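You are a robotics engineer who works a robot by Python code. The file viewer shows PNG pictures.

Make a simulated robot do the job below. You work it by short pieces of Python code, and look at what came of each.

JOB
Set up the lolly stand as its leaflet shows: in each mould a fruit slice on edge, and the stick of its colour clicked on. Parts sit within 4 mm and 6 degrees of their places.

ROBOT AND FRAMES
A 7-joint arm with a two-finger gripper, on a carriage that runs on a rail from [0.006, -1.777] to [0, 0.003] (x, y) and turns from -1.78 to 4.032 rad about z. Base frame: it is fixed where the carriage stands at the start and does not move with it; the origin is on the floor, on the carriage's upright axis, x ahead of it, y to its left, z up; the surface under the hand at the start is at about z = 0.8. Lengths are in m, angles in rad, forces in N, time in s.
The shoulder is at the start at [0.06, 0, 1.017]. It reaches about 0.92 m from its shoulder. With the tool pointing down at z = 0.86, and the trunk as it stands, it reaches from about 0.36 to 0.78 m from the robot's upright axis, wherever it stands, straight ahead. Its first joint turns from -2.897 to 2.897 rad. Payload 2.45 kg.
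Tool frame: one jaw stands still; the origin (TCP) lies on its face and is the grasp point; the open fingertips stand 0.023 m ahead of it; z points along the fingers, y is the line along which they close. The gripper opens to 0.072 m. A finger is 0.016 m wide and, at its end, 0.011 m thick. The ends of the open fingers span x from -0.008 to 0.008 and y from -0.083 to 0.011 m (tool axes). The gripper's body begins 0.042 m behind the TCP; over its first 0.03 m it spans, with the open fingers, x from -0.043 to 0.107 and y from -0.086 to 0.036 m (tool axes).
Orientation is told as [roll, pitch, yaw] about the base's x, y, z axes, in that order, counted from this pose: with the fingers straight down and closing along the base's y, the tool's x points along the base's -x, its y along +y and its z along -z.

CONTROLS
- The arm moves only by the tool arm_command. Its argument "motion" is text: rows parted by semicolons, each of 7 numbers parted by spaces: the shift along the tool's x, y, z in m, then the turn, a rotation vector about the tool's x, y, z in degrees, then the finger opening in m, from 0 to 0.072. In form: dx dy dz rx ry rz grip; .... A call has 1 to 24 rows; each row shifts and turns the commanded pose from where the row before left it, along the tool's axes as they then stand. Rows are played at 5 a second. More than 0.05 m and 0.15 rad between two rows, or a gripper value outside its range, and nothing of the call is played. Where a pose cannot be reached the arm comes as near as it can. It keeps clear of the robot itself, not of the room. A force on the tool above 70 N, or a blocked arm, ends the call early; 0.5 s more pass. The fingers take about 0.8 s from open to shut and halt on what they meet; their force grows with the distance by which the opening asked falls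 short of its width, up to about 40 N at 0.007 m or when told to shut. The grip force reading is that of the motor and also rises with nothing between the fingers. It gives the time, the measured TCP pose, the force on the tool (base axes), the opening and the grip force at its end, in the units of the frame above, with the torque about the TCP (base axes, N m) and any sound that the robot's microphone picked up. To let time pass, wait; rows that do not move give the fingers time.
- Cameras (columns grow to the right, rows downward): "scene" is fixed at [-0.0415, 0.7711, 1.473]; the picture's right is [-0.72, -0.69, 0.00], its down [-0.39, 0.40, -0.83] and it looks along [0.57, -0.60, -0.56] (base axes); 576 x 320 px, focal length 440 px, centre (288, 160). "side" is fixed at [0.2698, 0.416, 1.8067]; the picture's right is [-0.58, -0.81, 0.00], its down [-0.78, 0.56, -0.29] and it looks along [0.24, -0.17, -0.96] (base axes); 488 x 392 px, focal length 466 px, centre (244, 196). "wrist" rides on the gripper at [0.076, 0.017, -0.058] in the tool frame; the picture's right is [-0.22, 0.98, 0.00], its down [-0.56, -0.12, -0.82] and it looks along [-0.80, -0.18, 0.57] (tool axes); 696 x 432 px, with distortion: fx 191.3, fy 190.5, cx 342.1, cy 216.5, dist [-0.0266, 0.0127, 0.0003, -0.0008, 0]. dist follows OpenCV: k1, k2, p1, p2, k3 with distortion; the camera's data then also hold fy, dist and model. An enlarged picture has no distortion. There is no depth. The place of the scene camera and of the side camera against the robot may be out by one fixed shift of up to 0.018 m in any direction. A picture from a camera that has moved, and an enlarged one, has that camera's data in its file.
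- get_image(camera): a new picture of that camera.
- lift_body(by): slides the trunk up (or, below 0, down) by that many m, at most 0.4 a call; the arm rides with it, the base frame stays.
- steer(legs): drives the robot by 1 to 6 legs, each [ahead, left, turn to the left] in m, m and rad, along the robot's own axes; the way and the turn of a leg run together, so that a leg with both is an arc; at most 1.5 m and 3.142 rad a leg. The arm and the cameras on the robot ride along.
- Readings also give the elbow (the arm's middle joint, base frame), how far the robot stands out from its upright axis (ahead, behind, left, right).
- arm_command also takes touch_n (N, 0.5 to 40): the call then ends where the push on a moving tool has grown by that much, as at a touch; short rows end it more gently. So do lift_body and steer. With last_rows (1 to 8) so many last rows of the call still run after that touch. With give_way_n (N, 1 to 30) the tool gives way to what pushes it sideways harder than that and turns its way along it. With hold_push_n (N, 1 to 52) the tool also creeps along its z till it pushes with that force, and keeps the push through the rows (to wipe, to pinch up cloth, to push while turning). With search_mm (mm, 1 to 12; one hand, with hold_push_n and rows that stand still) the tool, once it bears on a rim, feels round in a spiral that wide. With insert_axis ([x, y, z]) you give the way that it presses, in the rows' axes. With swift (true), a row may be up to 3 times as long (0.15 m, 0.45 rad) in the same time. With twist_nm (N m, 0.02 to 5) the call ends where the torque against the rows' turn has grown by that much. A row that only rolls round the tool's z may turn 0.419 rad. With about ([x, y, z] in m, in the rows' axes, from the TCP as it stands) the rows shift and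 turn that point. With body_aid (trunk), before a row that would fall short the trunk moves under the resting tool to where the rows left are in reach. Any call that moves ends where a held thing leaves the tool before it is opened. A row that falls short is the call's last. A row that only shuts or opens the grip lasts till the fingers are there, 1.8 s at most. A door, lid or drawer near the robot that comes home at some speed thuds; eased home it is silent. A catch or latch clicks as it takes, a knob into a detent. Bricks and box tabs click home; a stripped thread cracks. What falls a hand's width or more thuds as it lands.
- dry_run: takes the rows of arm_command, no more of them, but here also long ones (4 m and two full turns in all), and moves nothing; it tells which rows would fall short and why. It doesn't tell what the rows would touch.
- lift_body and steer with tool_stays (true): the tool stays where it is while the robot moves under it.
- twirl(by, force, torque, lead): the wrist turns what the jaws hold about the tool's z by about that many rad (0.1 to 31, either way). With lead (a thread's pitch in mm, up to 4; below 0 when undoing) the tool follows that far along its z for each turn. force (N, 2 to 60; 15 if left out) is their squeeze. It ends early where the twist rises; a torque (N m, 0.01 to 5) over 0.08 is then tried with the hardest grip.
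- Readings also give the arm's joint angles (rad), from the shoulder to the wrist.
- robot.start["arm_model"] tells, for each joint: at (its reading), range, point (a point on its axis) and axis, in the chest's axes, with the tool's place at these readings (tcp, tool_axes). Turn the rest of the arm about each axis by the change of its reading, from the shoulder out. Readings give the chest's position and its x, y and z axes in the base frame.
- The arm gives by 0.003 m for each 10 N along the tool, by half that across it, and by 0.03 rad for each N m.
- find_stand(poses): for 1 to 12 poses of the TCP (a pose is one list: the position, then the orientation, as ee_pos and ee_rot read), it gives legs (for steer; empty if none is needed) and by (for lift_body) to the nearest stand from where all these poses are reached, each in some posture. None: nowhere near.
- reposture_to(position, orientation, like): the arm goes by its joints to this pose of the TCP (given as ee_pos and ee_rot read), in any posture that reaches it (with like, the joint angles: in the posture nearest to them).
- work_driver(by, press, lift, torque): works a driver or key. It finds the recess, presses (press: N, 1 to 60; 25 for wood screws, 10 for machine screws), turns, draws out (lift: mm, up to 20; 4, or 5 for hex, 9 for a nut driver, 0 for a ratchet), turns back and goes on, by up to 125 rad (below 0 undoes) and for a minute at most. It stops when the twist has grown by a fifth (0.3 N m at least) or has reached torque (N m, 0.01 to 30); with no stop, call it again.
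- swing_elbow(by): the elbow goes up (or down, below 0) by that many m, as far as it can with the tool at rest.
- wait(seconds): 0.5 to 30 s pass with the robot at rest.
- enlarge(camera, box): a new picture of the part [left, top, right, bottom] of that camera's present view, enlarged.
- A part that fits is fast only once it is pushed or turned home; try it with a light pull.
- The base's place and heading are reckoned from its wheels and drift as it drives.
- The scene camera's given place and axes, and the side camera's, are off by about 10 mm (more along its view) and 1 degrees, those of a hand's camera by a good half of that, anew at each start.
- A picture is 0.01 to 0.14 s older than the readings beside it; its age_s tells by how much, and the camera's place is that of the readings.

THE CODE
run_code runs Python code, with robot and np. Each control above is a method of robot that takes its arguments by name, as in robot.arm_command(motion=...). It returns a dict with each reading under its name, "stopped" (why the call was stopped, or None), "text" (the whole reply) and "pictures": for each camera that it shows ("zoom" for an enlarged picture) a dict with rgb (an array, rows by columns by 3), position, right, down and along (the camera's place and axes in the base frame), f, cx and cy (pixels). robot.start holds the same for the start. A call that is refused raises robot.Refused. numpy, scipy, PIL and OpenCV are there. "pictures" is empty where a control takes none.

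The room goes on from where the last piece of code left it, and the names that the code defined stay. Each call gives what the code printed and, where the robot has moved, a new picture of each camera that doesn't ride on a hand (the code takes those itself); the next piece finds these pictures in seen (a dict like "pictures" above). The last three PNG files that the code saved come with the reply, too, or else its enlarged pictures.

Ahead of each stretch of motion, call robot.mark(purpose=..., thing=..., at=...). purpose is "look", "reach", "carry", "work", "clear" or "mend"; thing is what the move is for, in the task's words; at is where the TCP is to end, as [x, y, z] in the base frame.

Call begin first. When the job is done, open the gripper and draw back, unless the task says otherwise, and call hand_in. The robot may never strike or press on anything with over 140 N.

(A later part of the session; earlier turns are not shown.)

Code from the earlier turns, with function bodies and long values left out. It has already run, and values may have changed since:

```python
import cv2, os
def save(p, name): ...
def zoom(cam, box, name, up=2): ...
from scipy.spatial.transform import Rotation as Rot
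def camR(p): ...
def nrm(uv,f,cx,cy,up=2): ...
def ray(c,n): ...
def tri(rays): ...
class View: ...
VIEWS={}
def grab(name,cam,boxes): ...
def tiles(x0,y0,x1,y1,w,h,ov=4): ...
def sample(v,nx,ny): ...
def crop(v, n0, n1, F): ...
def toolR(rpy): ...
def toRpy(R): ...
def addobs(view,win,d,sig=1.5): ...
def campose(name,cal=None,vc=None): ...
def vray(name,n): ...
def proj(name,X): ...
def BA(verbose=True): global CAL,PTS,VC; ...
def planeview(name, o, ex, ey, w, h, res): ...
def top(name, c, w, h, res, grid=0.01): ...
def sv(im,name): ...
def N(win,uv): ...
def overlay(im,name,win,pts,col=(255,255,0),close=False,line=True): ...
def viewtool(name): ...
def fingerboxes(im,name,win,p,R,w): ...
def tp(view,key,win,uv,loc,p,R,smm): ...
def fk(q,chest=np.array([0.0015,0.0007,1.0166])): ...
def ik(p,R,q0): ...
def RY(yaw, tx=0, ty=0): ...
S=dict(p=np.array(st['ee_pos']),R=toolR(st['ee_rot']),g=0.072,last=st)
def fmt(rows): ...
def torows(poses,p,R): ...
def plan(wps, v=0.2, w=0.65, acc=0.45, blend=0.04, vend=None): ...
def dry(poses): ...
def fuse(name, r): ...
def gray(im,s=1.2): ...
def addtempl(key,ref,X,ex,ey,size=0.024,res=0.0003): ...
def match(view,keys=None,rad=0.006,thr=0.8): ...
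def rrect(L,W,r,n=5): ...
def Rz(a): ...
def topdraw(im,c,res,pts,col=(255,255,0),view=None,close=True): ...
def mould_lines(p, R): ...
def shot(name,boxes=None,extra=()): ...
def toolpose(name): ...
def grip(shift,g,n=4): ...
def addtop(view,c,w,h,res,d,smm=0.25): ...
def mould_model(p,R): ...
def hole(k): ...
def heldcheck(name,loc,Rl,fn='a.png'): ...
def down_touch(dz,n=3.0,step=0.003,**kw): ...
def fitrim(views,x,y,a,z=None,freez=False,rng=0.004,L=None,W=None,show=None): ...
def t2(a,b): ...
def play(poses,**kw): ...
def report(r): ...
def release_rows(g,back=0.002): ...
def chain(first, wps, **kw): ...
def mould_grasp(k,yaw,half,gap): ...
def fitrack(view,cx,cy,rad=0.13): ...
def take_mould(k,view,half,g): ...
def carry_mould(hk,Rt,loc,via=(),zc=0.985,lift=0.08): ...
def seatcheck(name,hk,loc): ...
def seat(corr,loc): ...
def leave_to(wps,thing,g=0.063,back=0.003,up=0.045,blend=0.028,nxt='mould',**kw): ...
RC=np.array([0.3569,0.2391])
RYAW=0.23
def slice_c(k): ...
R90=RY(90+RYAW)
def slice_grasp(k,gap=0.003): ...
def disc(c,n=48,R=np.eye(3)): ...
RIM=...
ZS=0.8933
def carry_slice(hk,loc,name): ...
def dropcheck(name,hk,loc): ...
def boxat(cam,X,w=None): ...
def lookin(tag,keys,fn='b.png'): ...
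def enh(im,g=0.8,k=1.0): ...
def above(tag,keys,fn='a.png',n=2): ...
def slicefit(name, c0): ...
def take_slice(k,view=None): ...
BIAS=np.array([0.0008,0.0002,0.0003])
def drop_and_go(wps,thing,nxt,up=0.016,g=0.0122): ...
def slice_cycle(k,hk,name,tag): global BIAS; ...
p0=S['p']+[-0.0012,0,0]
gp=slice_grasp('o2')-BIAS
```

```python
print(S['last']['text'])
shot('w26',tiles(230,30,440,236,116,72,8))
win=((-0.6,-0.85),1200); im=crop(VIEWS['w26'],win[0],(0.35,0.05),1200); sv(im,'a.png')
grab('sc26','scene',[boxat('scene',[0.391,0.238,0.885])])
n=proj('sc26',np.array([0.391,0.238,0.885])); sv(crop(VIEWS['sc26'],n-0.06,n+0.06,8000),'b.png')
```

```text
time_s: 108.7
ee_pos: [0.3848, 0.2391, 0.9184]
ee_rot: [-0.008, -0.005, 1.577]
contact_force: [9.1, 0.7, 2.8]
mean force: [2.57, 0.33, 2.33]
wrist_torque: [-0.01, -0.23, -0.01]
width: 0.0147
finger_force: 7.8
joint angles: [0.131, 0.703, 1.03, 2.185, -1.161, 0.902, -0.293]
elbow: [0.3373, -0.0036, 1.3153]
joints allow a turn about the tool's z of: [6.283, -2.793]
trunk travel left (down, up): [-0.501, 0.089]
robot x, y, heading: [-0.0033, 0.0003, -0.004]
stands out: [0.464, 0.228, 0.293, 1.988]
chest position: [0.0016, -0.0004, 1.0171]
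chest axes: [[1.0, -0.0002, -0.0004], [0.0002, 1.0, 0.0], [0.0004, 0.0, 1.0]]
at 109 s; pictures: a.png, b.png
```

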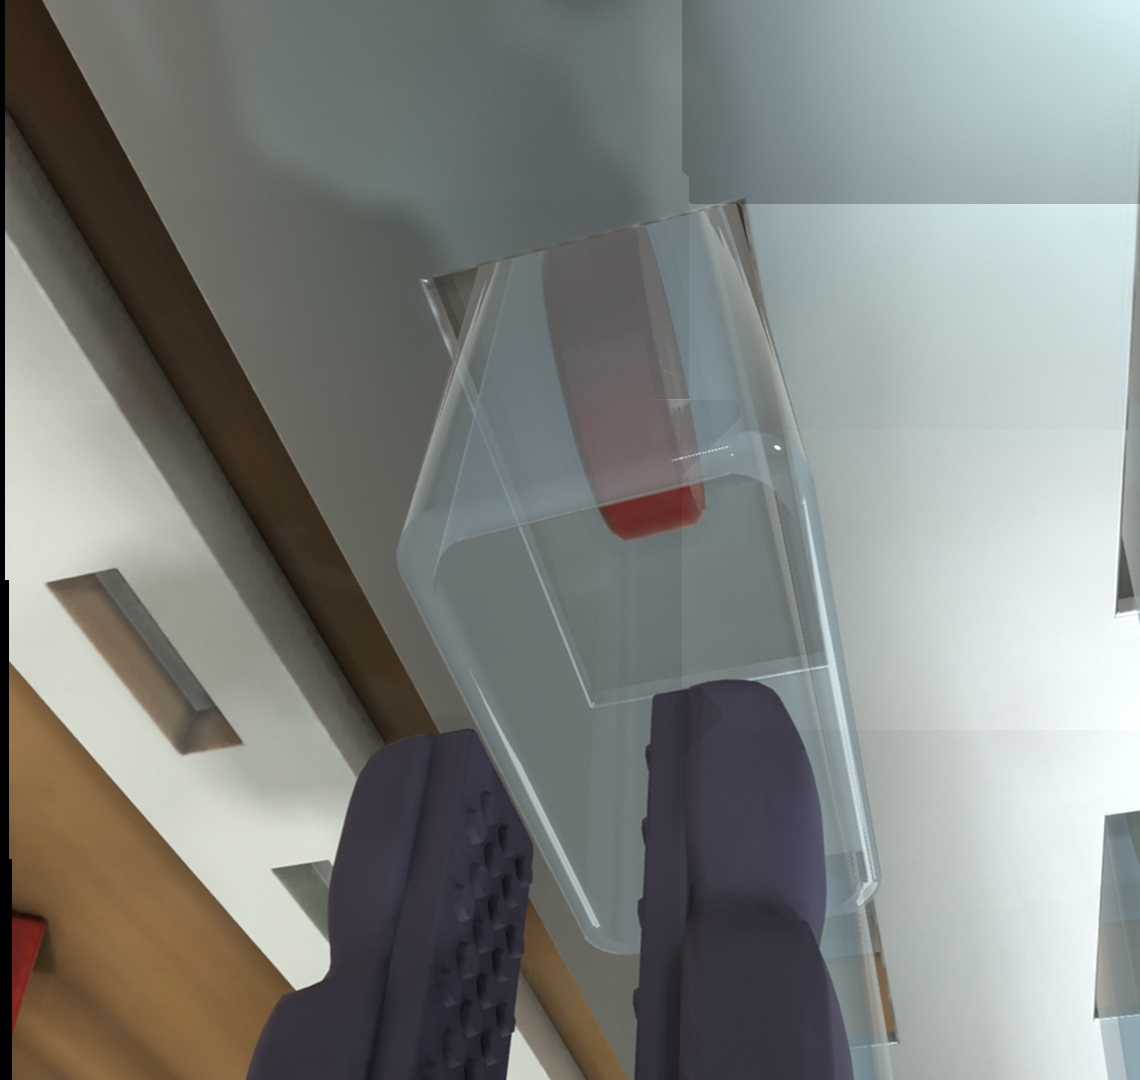

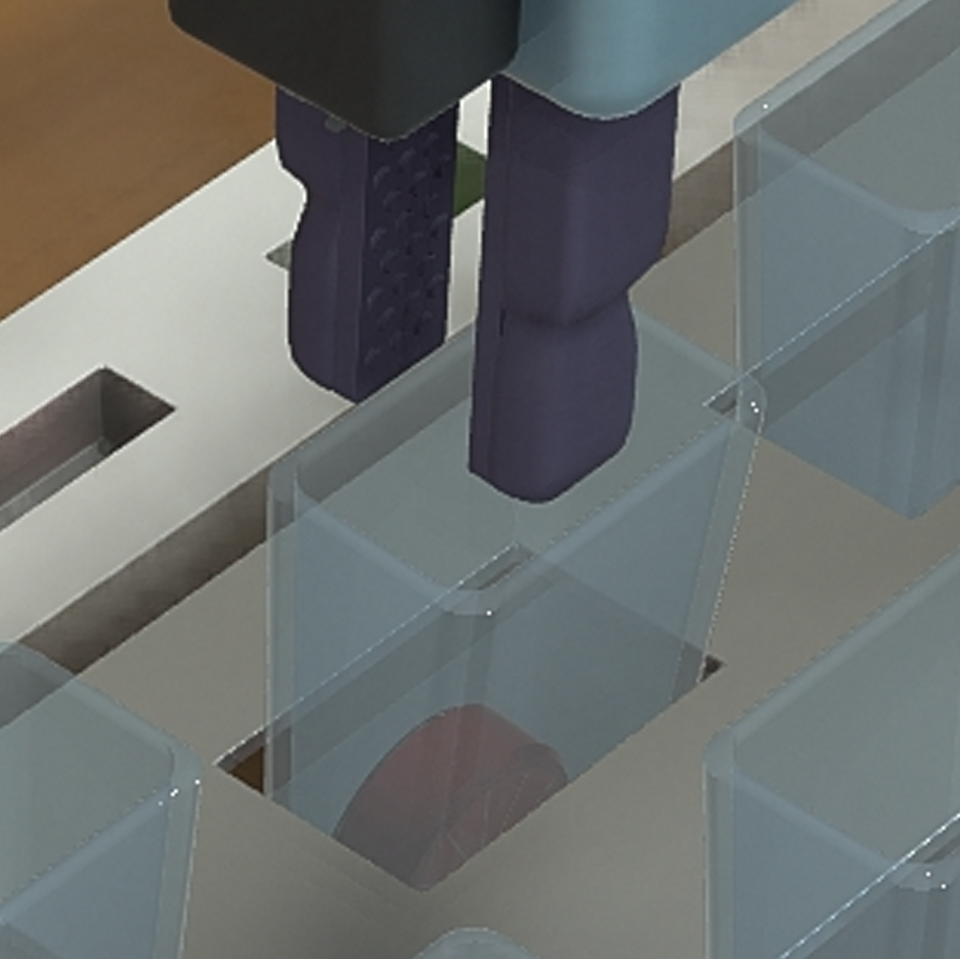

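```python
p0=S['p'].copy(); R=S['R']
robot.mark(purpose='mend',thing='mould',at=(p0+[0,0,0.006]).tolist())
r=play([(p0,R,0.019),(p0+[0,0,0.001],R,0.024),(p0+[0,0,0.005],R,0.024)])
if abs(r['contact_force'][0])<2 and r['finger_force']<1.5:
    robot.mark(purpose='reach',thing='orange slice',at=gp.tolist())
    r=play(plan([(S['p']+[0,0,0.014],),((gp[0],gp[1],0.94),R90,0.024),(gp,)],blend=0.025))
    above('27',['Kf','Sf','Kn','Sn'])
    def rims(tag,keys=('Kf','Kn','Sf','Sn','Of','On'),fn='b.png'):
        grab('sc'+tag,'scene',tiles(255,160,400,265,96,54)); grab('sd'+tag,'side',tiles(205,185,360,320,82,66)); ims=[]
        print('rack',fitrack('sd'+tag,*RC,rad=0.15),fitrack('sc'+tag,*RC,rad=0.15))
        for k in keys:
            o,im=fitrim(['sc'+tag,'sd'+tag],*hole(k),RYAW,z=ZS,freez=True,rng=0.0021); RIM[k]=o; print(k,np.round(o,4),(np.array(o[:2])-hole(k))*1000); ims.append(im)
        if len(ims)%2: ims.append(ims[-1]*0)
        sv(np.vstack([np.hstack(ims[i:i+2]) for i in range(0,len(ims),2)]),fn)
    print('before',fitrack('sd16',*RC,rad=0.15),fitrack('sc16',*RC,rad=0.15))
    rims('27')
```

```text
t 110.8 pos [0.3821 0.2387 0.922 ] rpy [-0.2 -0.1 90.2] err mm [ 0.3 -0.4 -1. ] deg [ 0.12 -0.17  0.12] F [-0.1, 0.0, -0.5] T [0.01, -0.06, 0.0] w 0.0242 0.1 q [0.14, 0.7, 1.04, 2.19, -1.14, 0.91, -0.3]
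t 113.5 pos [0.4785 0.0725 0.8484] rpy [-0.2 -0.2 90.4] err mm [ 1.  -1.   0.7] deg [ 0.23 -0.23  0.18] F [-0.3, 0.3, -0.2] T [-0.01, 0.0, 0.01] w 0.0242 0.0 q [0.47, 0.85, 0.87, 2.14, -1.31, 0.81, -0.61]
before (array([-0.0003,  0.0004]), (np.float32(2.1), np.float32(3.7))) (array([-0.0003,  0.0003]), (np.float32(9.1), np.float32(5.7)))
rack (array([-0.0012,  0.0002]), (np.float32(2.1), np.float32(3.3))) (array([-0.0007,  0.0002]), (np.float32(7.9), np.float32(6.9)))
Kf [0.3892 0.3274 0.6546 0.8938] [-0.3231  0.3458]
Kn [ 0.3243  0.3261 -0.0081  0.8938] [ 0.7851 -0.6228]
Sf [0.3906 0.2382 0.3739 0.8936] [ 0.7398 -1.0213]
Sn [0.324  0.2384 0.4295 0.8932] [ 0.0559 -0.6071]
Of [0.3904 0.1513 0.2326 0.8935] [ 0.1413 -0.1516]
On [0.3229 0.1512 0.7832 0.8934] [-1.37   0.003]
at 113 s; pictures: scene, side, a.png, b.png
```

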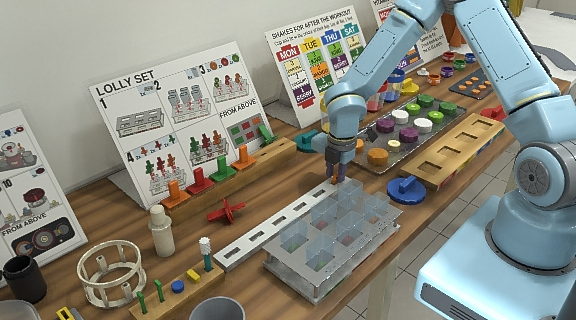

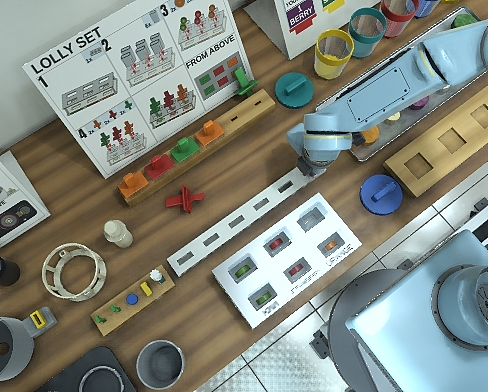

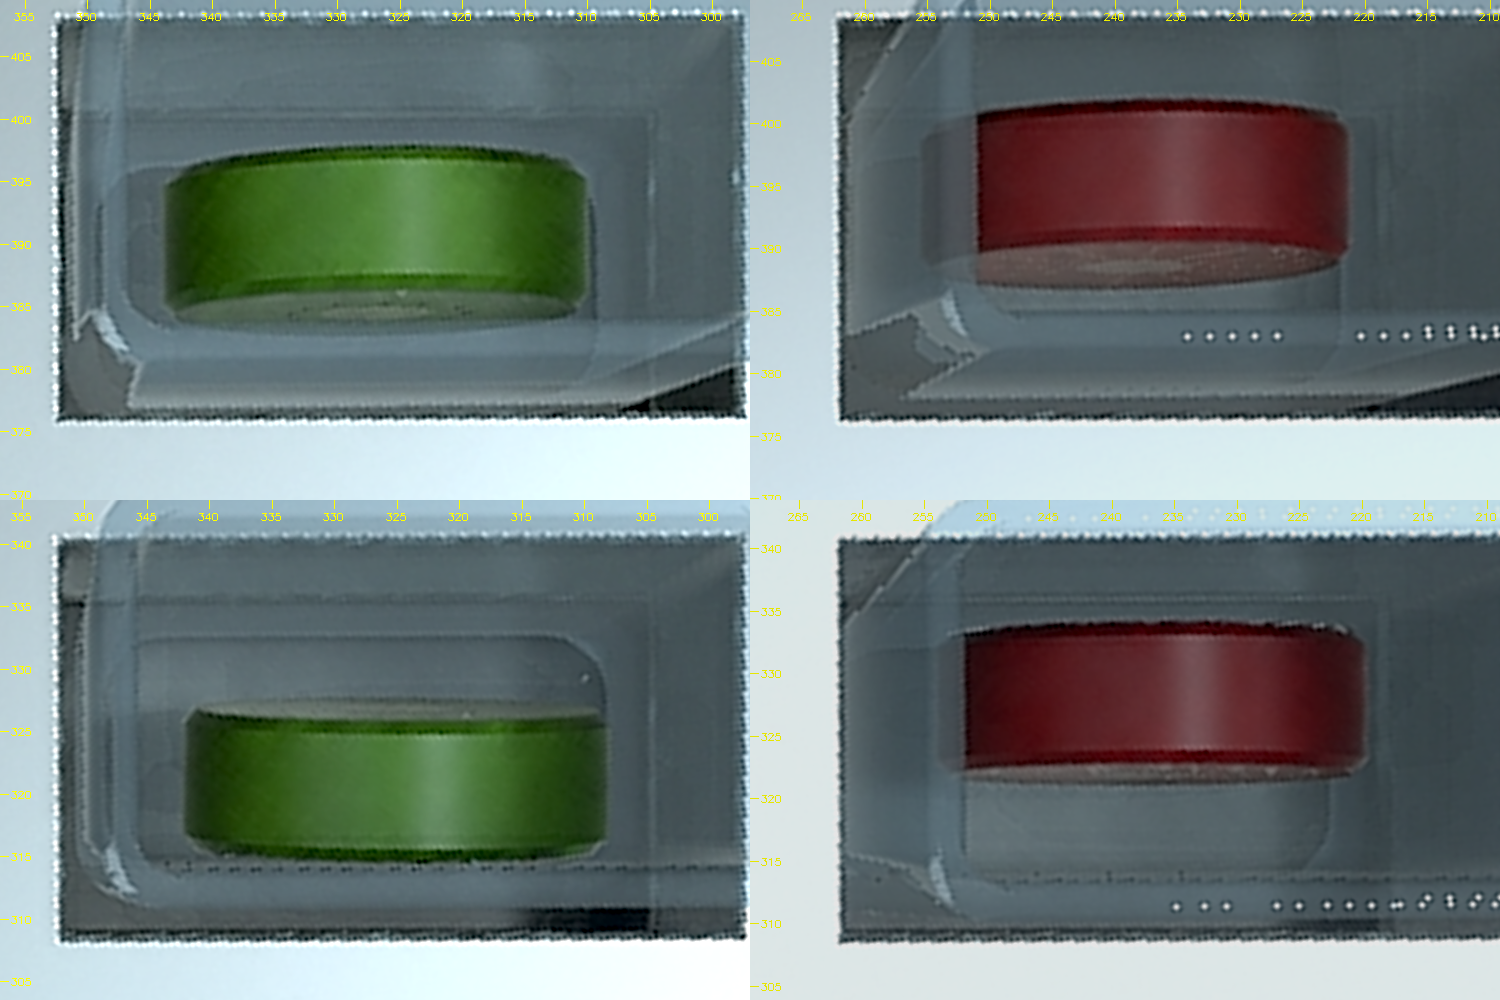

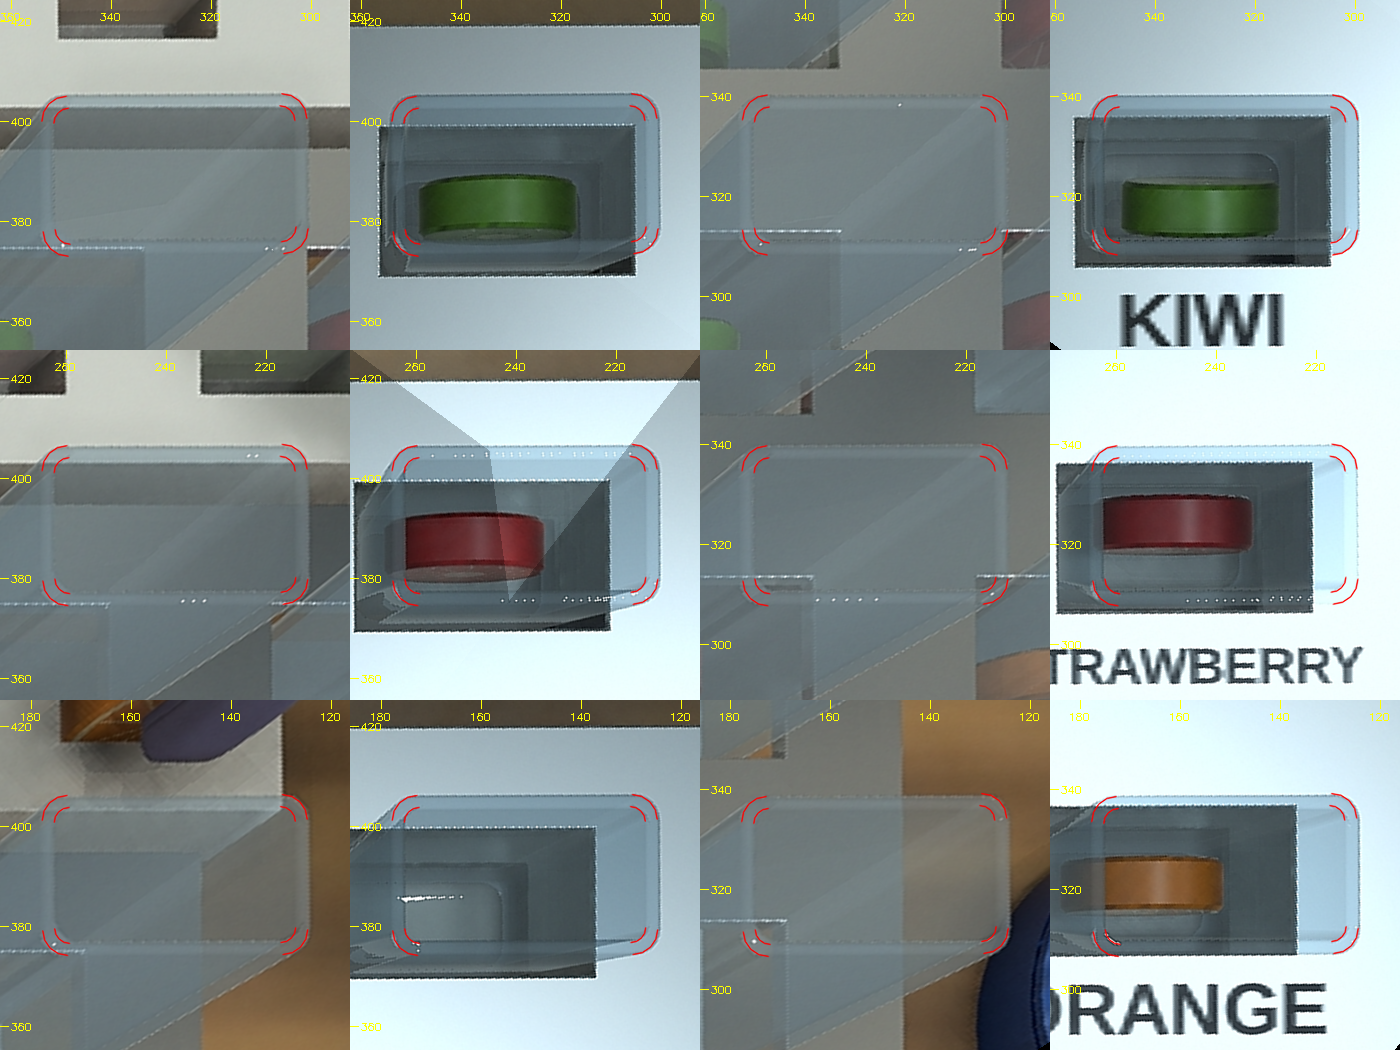

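```python
RC=RC+[-0.0005,0]
def carry_slice(hk,loc,name):
    o=RIM[hk]; Rt=RY(90+(o[2]+RYAW)/2); d=Rt@loc
    tgt=np.array([o[0]-d[0],o[1]-d[1],ZS+0.023+0.0047])-BIAS
    robot.mark(purpose='carry',thing=name,at=tgt.tolist()); p=S['p'].copy()
    return play(plan([((p[0],p[1],0.957),),((tgt[0],tgt[1],0.957),Rt),(tgt,)],blend=0.025))
slice_cycle('o2','Of','orange slice','28')
```

```text
t 115.1 pos [0.4813 0.0737 0.8471] rpy [ 0.1  0.1 90.4] err mm [ 0.6  0.2 -0.6] deg [-0.06  0.11  0.18] F [0.2, 0.6, 0.2] T [0.0, -0.02, -0.02] w 0.01 17.1 q [0.46, 0.86, 0.87, 2.12, -1.3, 0.82, -0.63]
    mean force: [-0.16, -0.2, -0.21]
[-0.0002 -0.0057  0.0287]
t 117.5 pos [0.3832 0.1524 0.9201] rpy [ 0.1  0.1 90.4] err mm [ 0.9  0.5 -0.6] deg [-0.06  0.11  0.18] F [0.5, 0.0, -0.5] T [0.03, -0.02, 0.0] w 0.01 18.3 q [0.38, 0.63, 1.06, 2.33, -1.13, 0.82, -0.43]
rack [ 0.0003 -0.0005] (np.float32(2.3), np.float32(7.8)) slice - rim mm [-1.0566  1.7812 -1.7742]
at 118 s; pictures: scene, side, b.png
```

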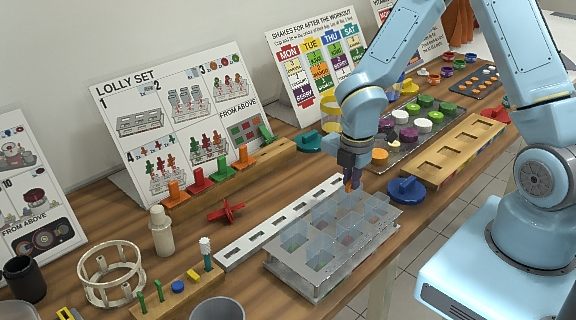

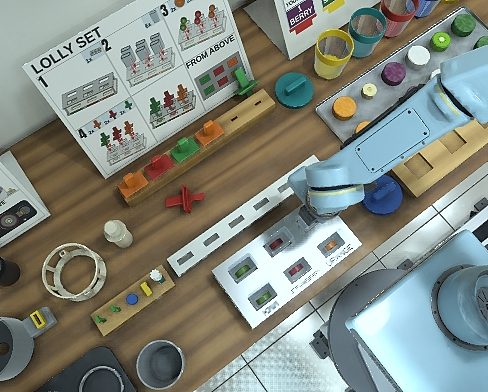

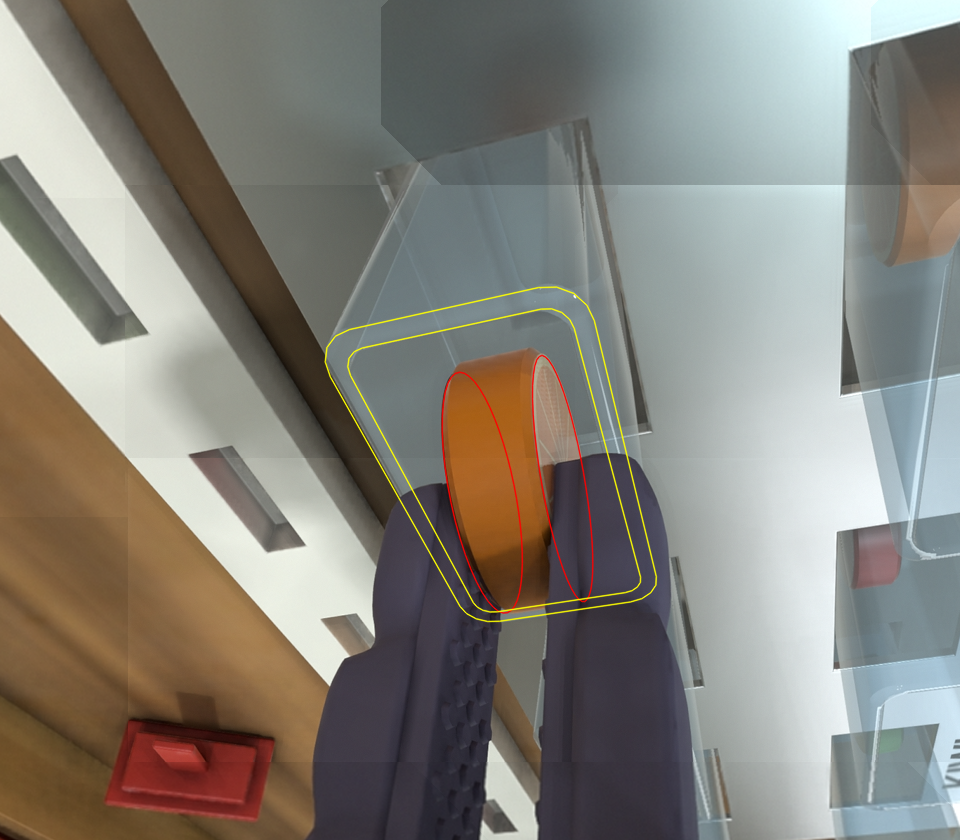

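```python
robot.mark(purpose='clear',thing='orange slice',at=S['p'].tolist())
r=play([(S['p'].copy(),S['R'],0.0137)])
shot('w29',tiles(230,30,440,236,116,72,8))
win=((-0.5,-0.85),1300); im=crop(VIEWS['w29'],win[0],(0.35,0.0),1300)
d,q=fitrack('w29',*hole('Of')); print(d,q)
o=RIM['Of']
for l in disc(np.array([o[0]+0.0003,o[1]-0.0005,0.8275])): overlay(im,'w29',win,l,(255,255,0))
sv(im,'a.png')
```

```text
t 118.1 pos [0.3832 0.1524 0.9201] rpy [ 0.1  0.1 90.4] err mm [ 0.9  0.5 -0.6] deg [-0.06  0.11  0.18] F [-0.1, 1.2, 0.9] T [-0.03, 0.0, 0.03] w 0.0139 0.0 q [0.38, 0.63, 1.06, 2.33, -1.13, 0.82, -0.43]
    mean force: [-0.32, -0.09, 0.05]
[ 0.0003 -0.0005] (np.float32(2.2), np.float32(7.1))
at 118 s; pictures: scene, side, a.png
```

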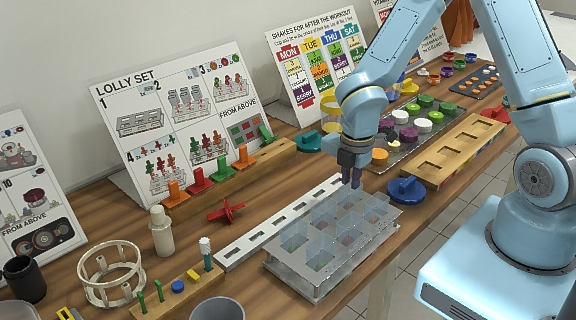

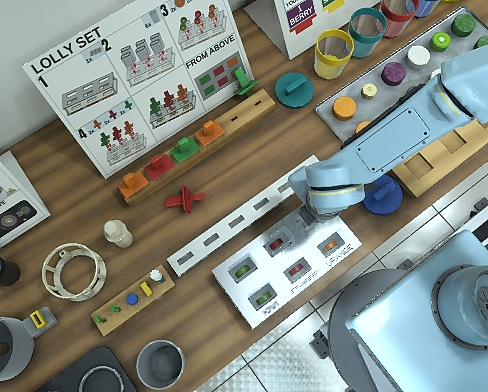

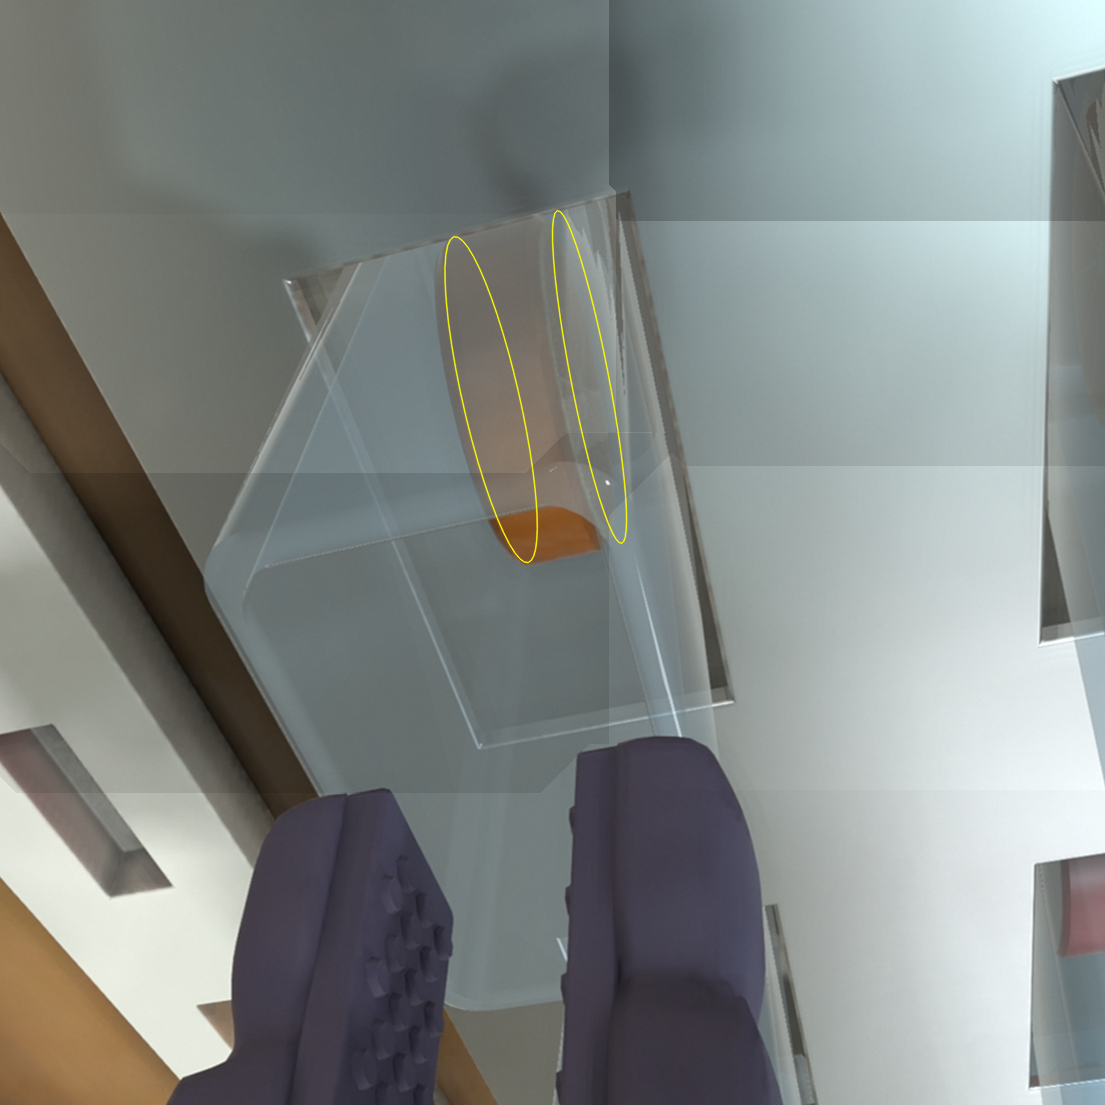

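```python
grab('w29','wrist',tiles(230,200,440,310,116,72,8))
p,R=toolpose('w29')
def gridim(im,res,step=0.005):
    im=im.copy(); H,W=im.shape[:2]
    for k in range(-20,21):
        u=int(W/2+k*step/res); v=int(H/2+k*step/res)
        cv2.line(im,(u,0),(u,H),(255,255,0) if k else (255,0,0),1); cv2.line(im,(0,v),(W,v),(255,255,0) if k else (255,0,0),1)
    return im
a=planeview('w29',p+R@np.array([0.008,0,-0.01]),R[:,1],R[:,2],0.08,0.08,0.0001)
sv(gridim(np.clip(a*1.5,0,255).astype(np.uint8),0.0001,0.01),'a.png')
p,R=viewtool('w0')
a=planeview('scene0',p+R@np.array([0,0.011,-0.01]),R[:,0],R[:,2],0.06,0.08,0.0001)
b=planeview('scene0',p+R@np.array([0,-0.0723,-0.01]),R[:,0],R[:,2],0.06,0.08,0.0001)
sv(np.hstack([gridim(np.clip(x*1.5,0,255).astype(np.uint8),0.0001,0.01) for x in (a,b)]),'b.png')
```

```text
at 118 s; pictures: a.png, b.png
```

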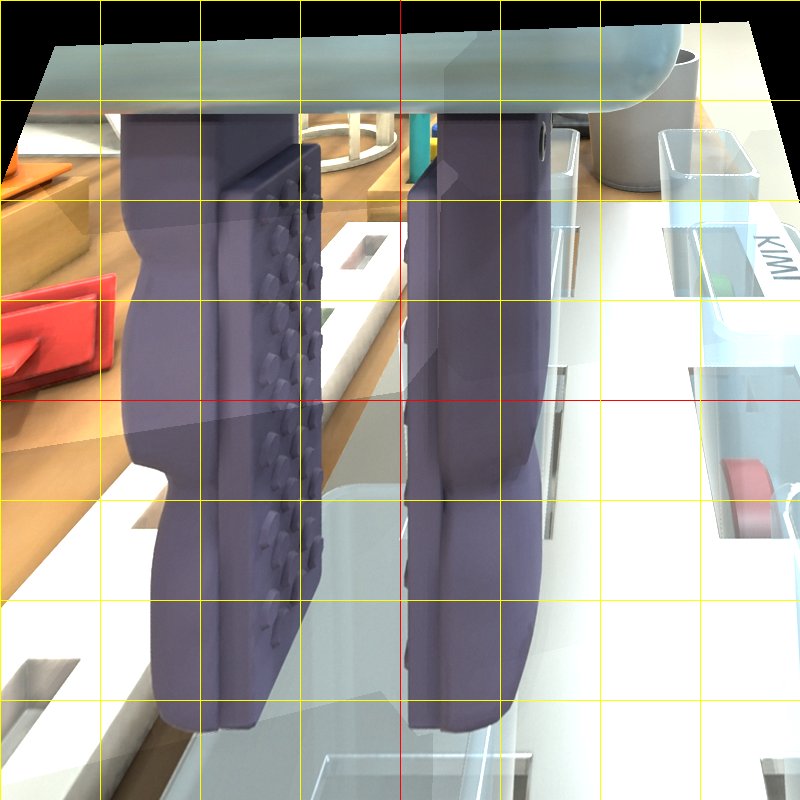

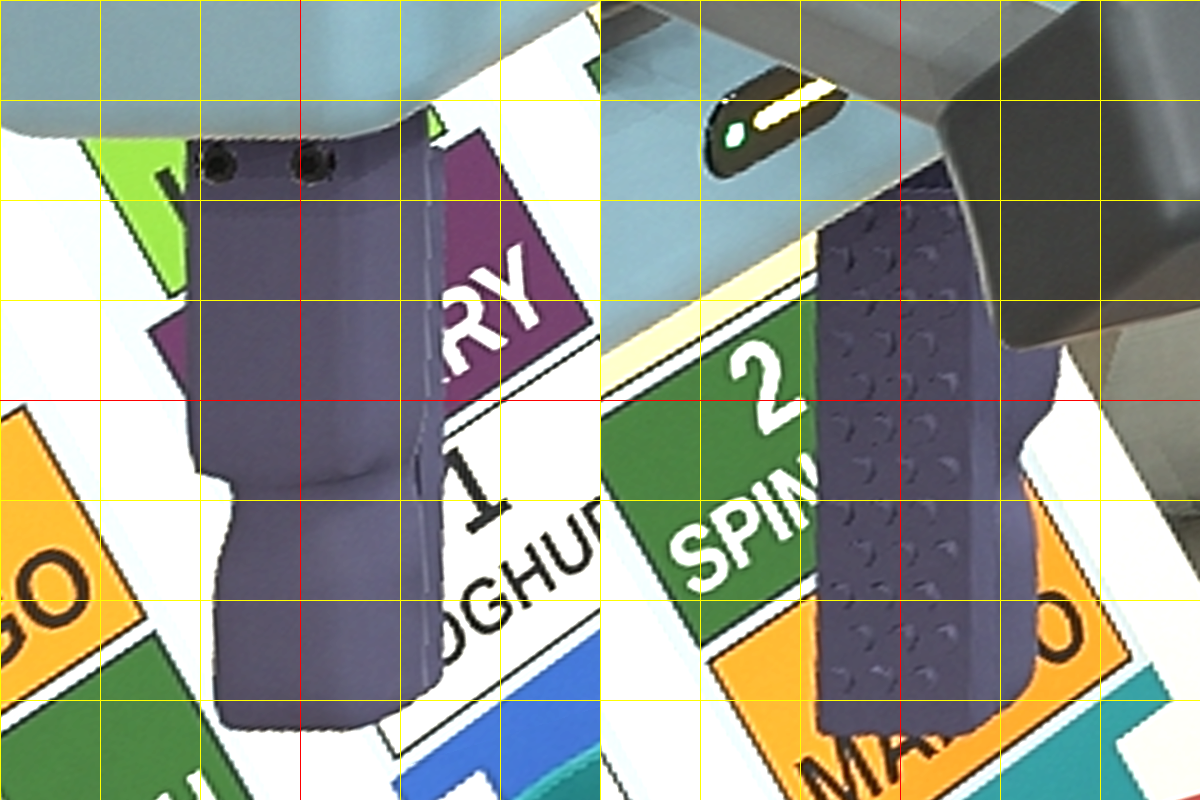

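```python
R00=RY(RYAW); BIAS0=np.array([0.0,0.0003,0.0])
t=np.array([0.3232,0.3256,0.925])
robot.mark(purpose='mend',thing='kiwi slice',at=[0.3232,0.3256,0.870])
r=play(plan([(S['p']+[0,0,0.014],),((t[0],t[1],0.938),R00,0.001),(t,)],blend=0.02))
def pokecheck(nm,hk,sl,fn='a.png',Rs=np.eye(3)):
    shot(nm,tiles(116,0,580,290,232,144,10),extra=tiles(230,100,440,236,116,72,8))
    p,R=toolpose(nm); d,q=fitrack(nm,*hole(hk)); o=RIM[hk]; rc=np.array([o[0]+d[0],o[1]+d[1],ZS])
    win=((-0.75,-0.75),1000); im=crop(VIEWS[nm],win[0],(0.55,0.35),1000)
    for l in disc(np.array(sl)+[d[0],d[1],0],R=Rs): overlay(im,nm,win,l,(255,0,0))
    for l in mould_lines(rc,Rz(o[2])): overlay(im,nm,win,l,(255,255,0),True)
    sv(im,fn); print('rack',d,q,'tool - rim mm',(p-rc)*1000,'tool-cmd',(p-S['p']-[d[0],d[1],0])*1000)
pokecheck('w30','Kn',[0.3209,0.3251,0.8280],Rs=Rot.from_euler('y',-6.4,degrees=True).as_matrix())
```

```text
t 122.0 pos [0.3237 0.326  0.9257] rpy [-0.2  0.1  0.1] err mm [0.5 0.4 0.7] deg [-0.23  0.06 -0.17] F [-0.2, 0.2, 0.9] T [0.01, 0.02, 0.0] w 0.0003 32.4 q [-0.33, 0.58, 0.73, 2.12, -0.83, 0.78, 1.28]
rack [-0.0001  0.0001] (np.float32(4.1), np.float32(5.9)) tool - rim mm [-1.1803  0.3249 33.0496] tool-cmd [-0.0474  0.8689  1.3496]
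at 122 s; pictures: scene, side, a.png
```

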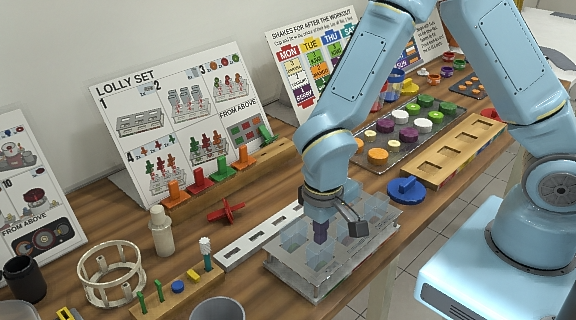

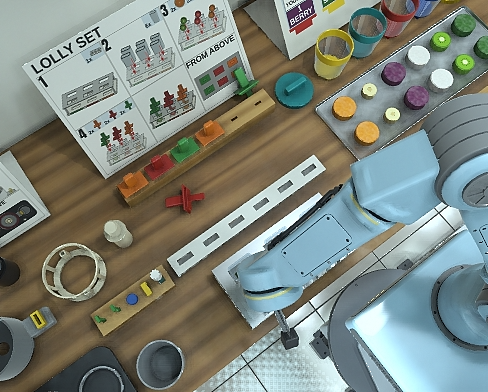

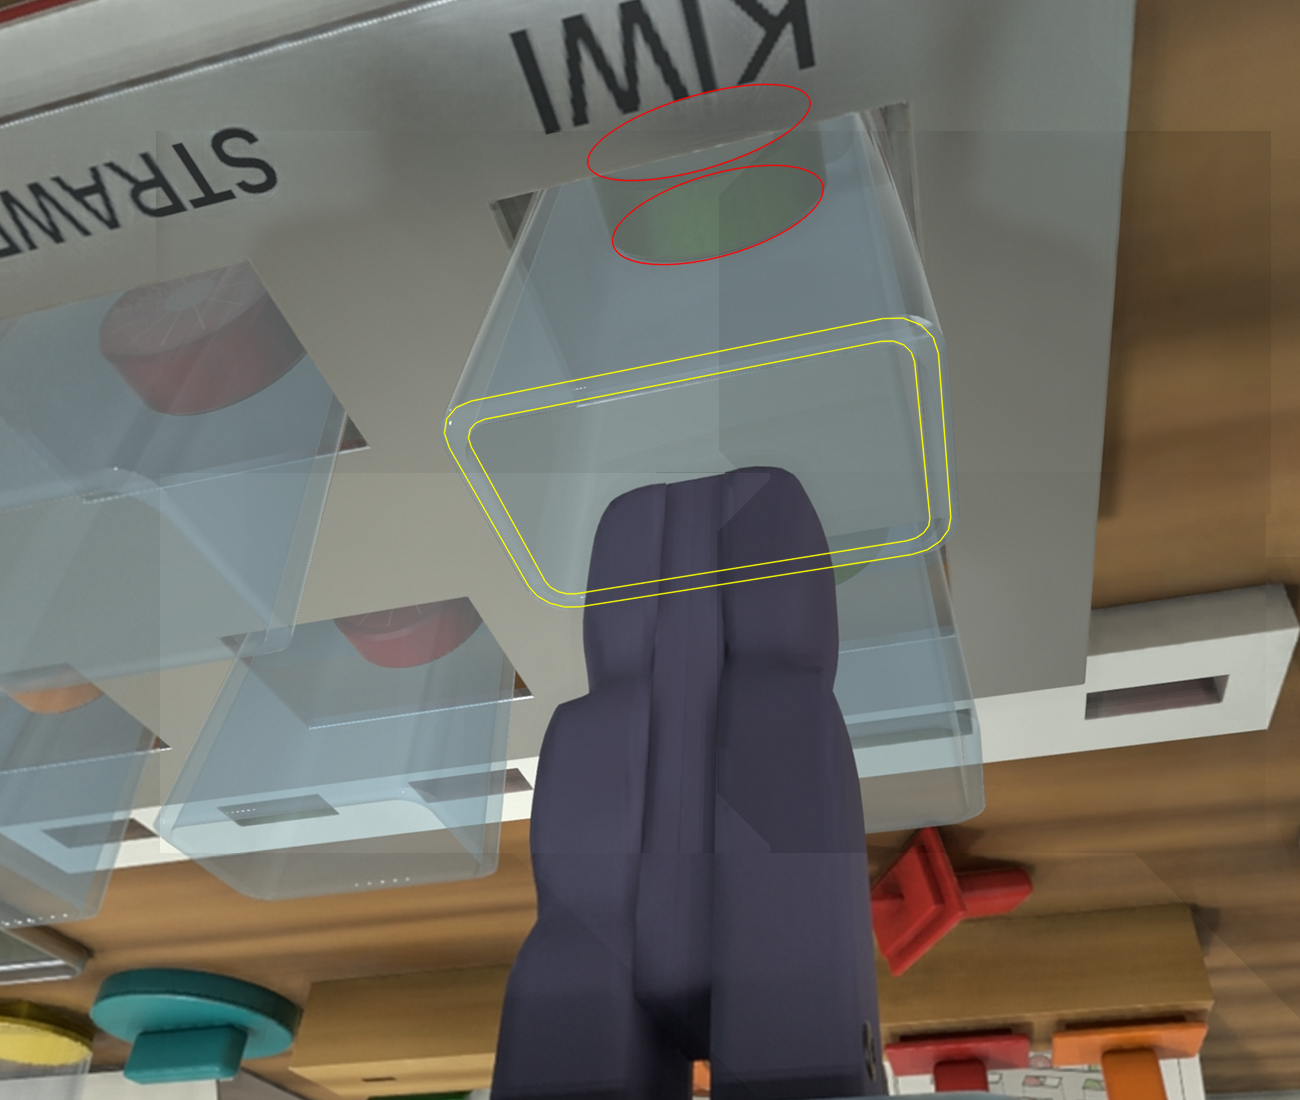

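```python
def poke_down(t):
    r=play(plan([((t[0],t[1],0.8735),)],v=0.08))
    if abs(r['contact_force'][2])<2: r=down_touch(0.008,1.8,0.0008)
    return r
r=poke_down(S['p']+[0,-0.0008,0])
pokecheck('w31','Kn',[0.3209,0.3251,0.8280],Rs=Rot.from_euler('y',-6.4,degrees=True).as_matrix())
```

```text
t 123.4 pos [0.324  0.3247 0.8741] rpy [-0.3  0.1  0.1] err mm [ 0.8 -0.1  0.6] deg [-0.34  0.06 -0.17] F [-0.8, -0.9, 0.5] T [0.0, 0.0, 0.03] w 0.0003 31.4 q [-0.42, 0.66, 0.61, 2.15, -0.91, 0.64, 1.43]
t 125.9 pos [0.3237 0.3255 0.8682] rpy [-0.2  0.1  0.1] err mm [0.5 0.7 0. ] deg [-0.23  0.06 -0.17] F [0.3, 0.0, 1.2] T [0.04, 0.01, 0.02] w 0.0003 33.6 q [-0.43, 0.67, 0.6, 2.15, -0.92, 0.62, 1.44]
    stopped in row 10: the force on the tool changed by as much as was asked; the commanded pose now lies on the row's line, as far along as the tool got
rack [0.0002 0.0001] (np.float32(5.0), np.float32(6.2)) tool - rim mm [ -1.1226  -0.5346 -24.9669] tool-cmd [0.0103 0.8094 0.1331]
at 126 s; pictures: scene, side, a.png
```

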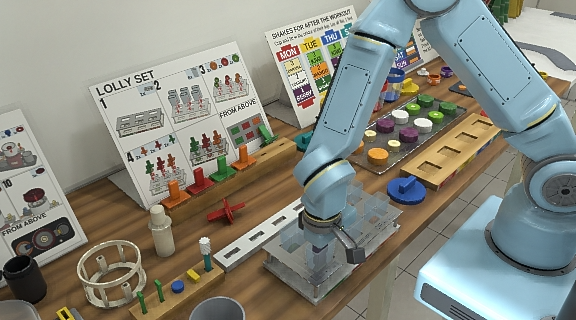

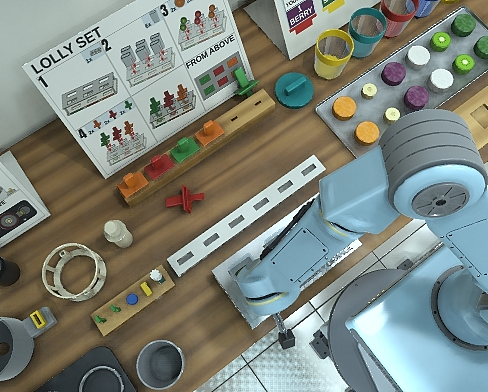

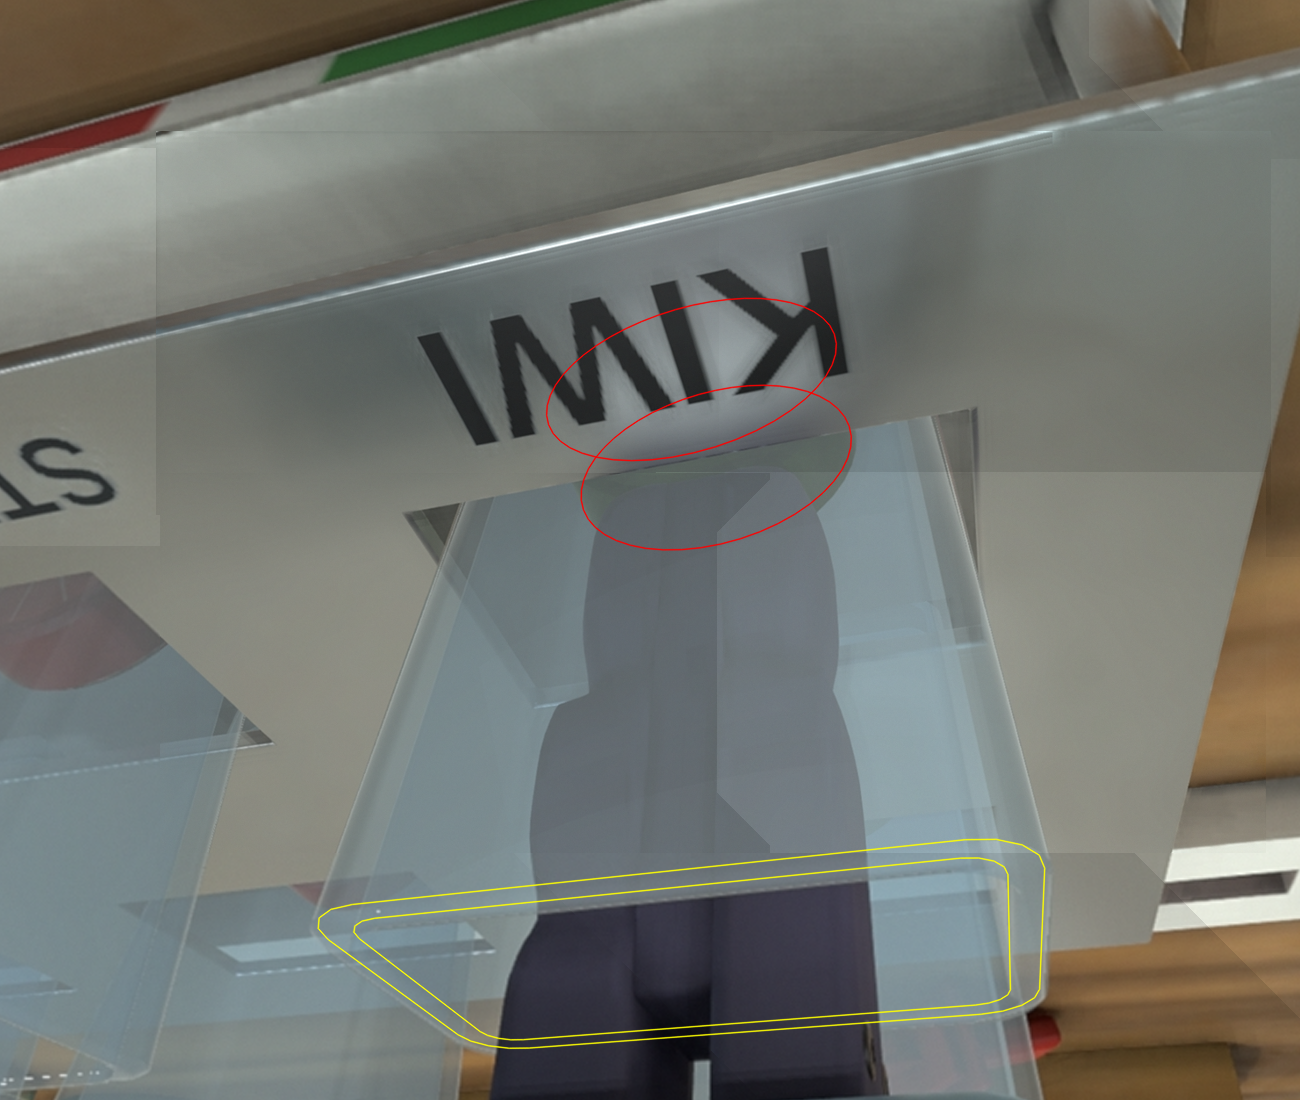

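```python
p0=S['p'].copy(); R=S['R']; g=S['g']
r=play([(p0+[dx,0,dz],R,g) for dx,dz in [(0.0003,-0.0005),(0.0012,-0.0008),(0.0022,-0.0011),(0.0031,-0.0013),(0.0035,-0.0014)]])
t=np.array([0.3243,0.2355,0.925])
robot.mark(purpose='mend',thing='strawberry slice',at=[t[0],t[1],0.868])
p1=S['p'].copy()
r=play(chain([(p1+[0,0,0.002],R,g)],[((p1[0]-0.002,p1[1],0.945),),((t[0],t[1],0.945),),(t,)],blend=0.02))
above('32',['Kn','Kf'],'b.png')
pokecheck('w32','Sn',[0.3277,0.2365,0.8275])
```

```text
t 126.9 pos [0.326  0.3245 0.8683] rpy [-0.2  0.1  0.2] err mm [-0.7 -0.3  1.5] deg [-0.23  0.11 -0.06] F [-0.9, -1.0, 6.8] T [-0.07, 0.08, 0.01] w 0.0003 33.9 q [-0.43, 0.68, 0.6, 2.14, -0.92, 0.63, 1.43]
t 129.1 pos [0.3238 0.2347 0.925 ] rpy [-0.2  0.1  0.2] err mm [-0.5 -0.8  0. ] deg [-0.23  0.06 -0.06] F [0.4, -0.3, -0.2] T [0.01, 0.03, -0.01] w 0.0003 31.2 q [-0.13, 0.46, 0.74, 2.33, -0.78, 0.63, 1.19]
rack [-0.0006  0.0002] (np.float32(5.2), np.float32(6.5)) tool - rim mm [ 0.5932 -3.2853 31.6146] tool-cmd [ 0.2494 -0.4249 -0.0854]
at 129 s; pictures: scene, side, b.png, a.png
```

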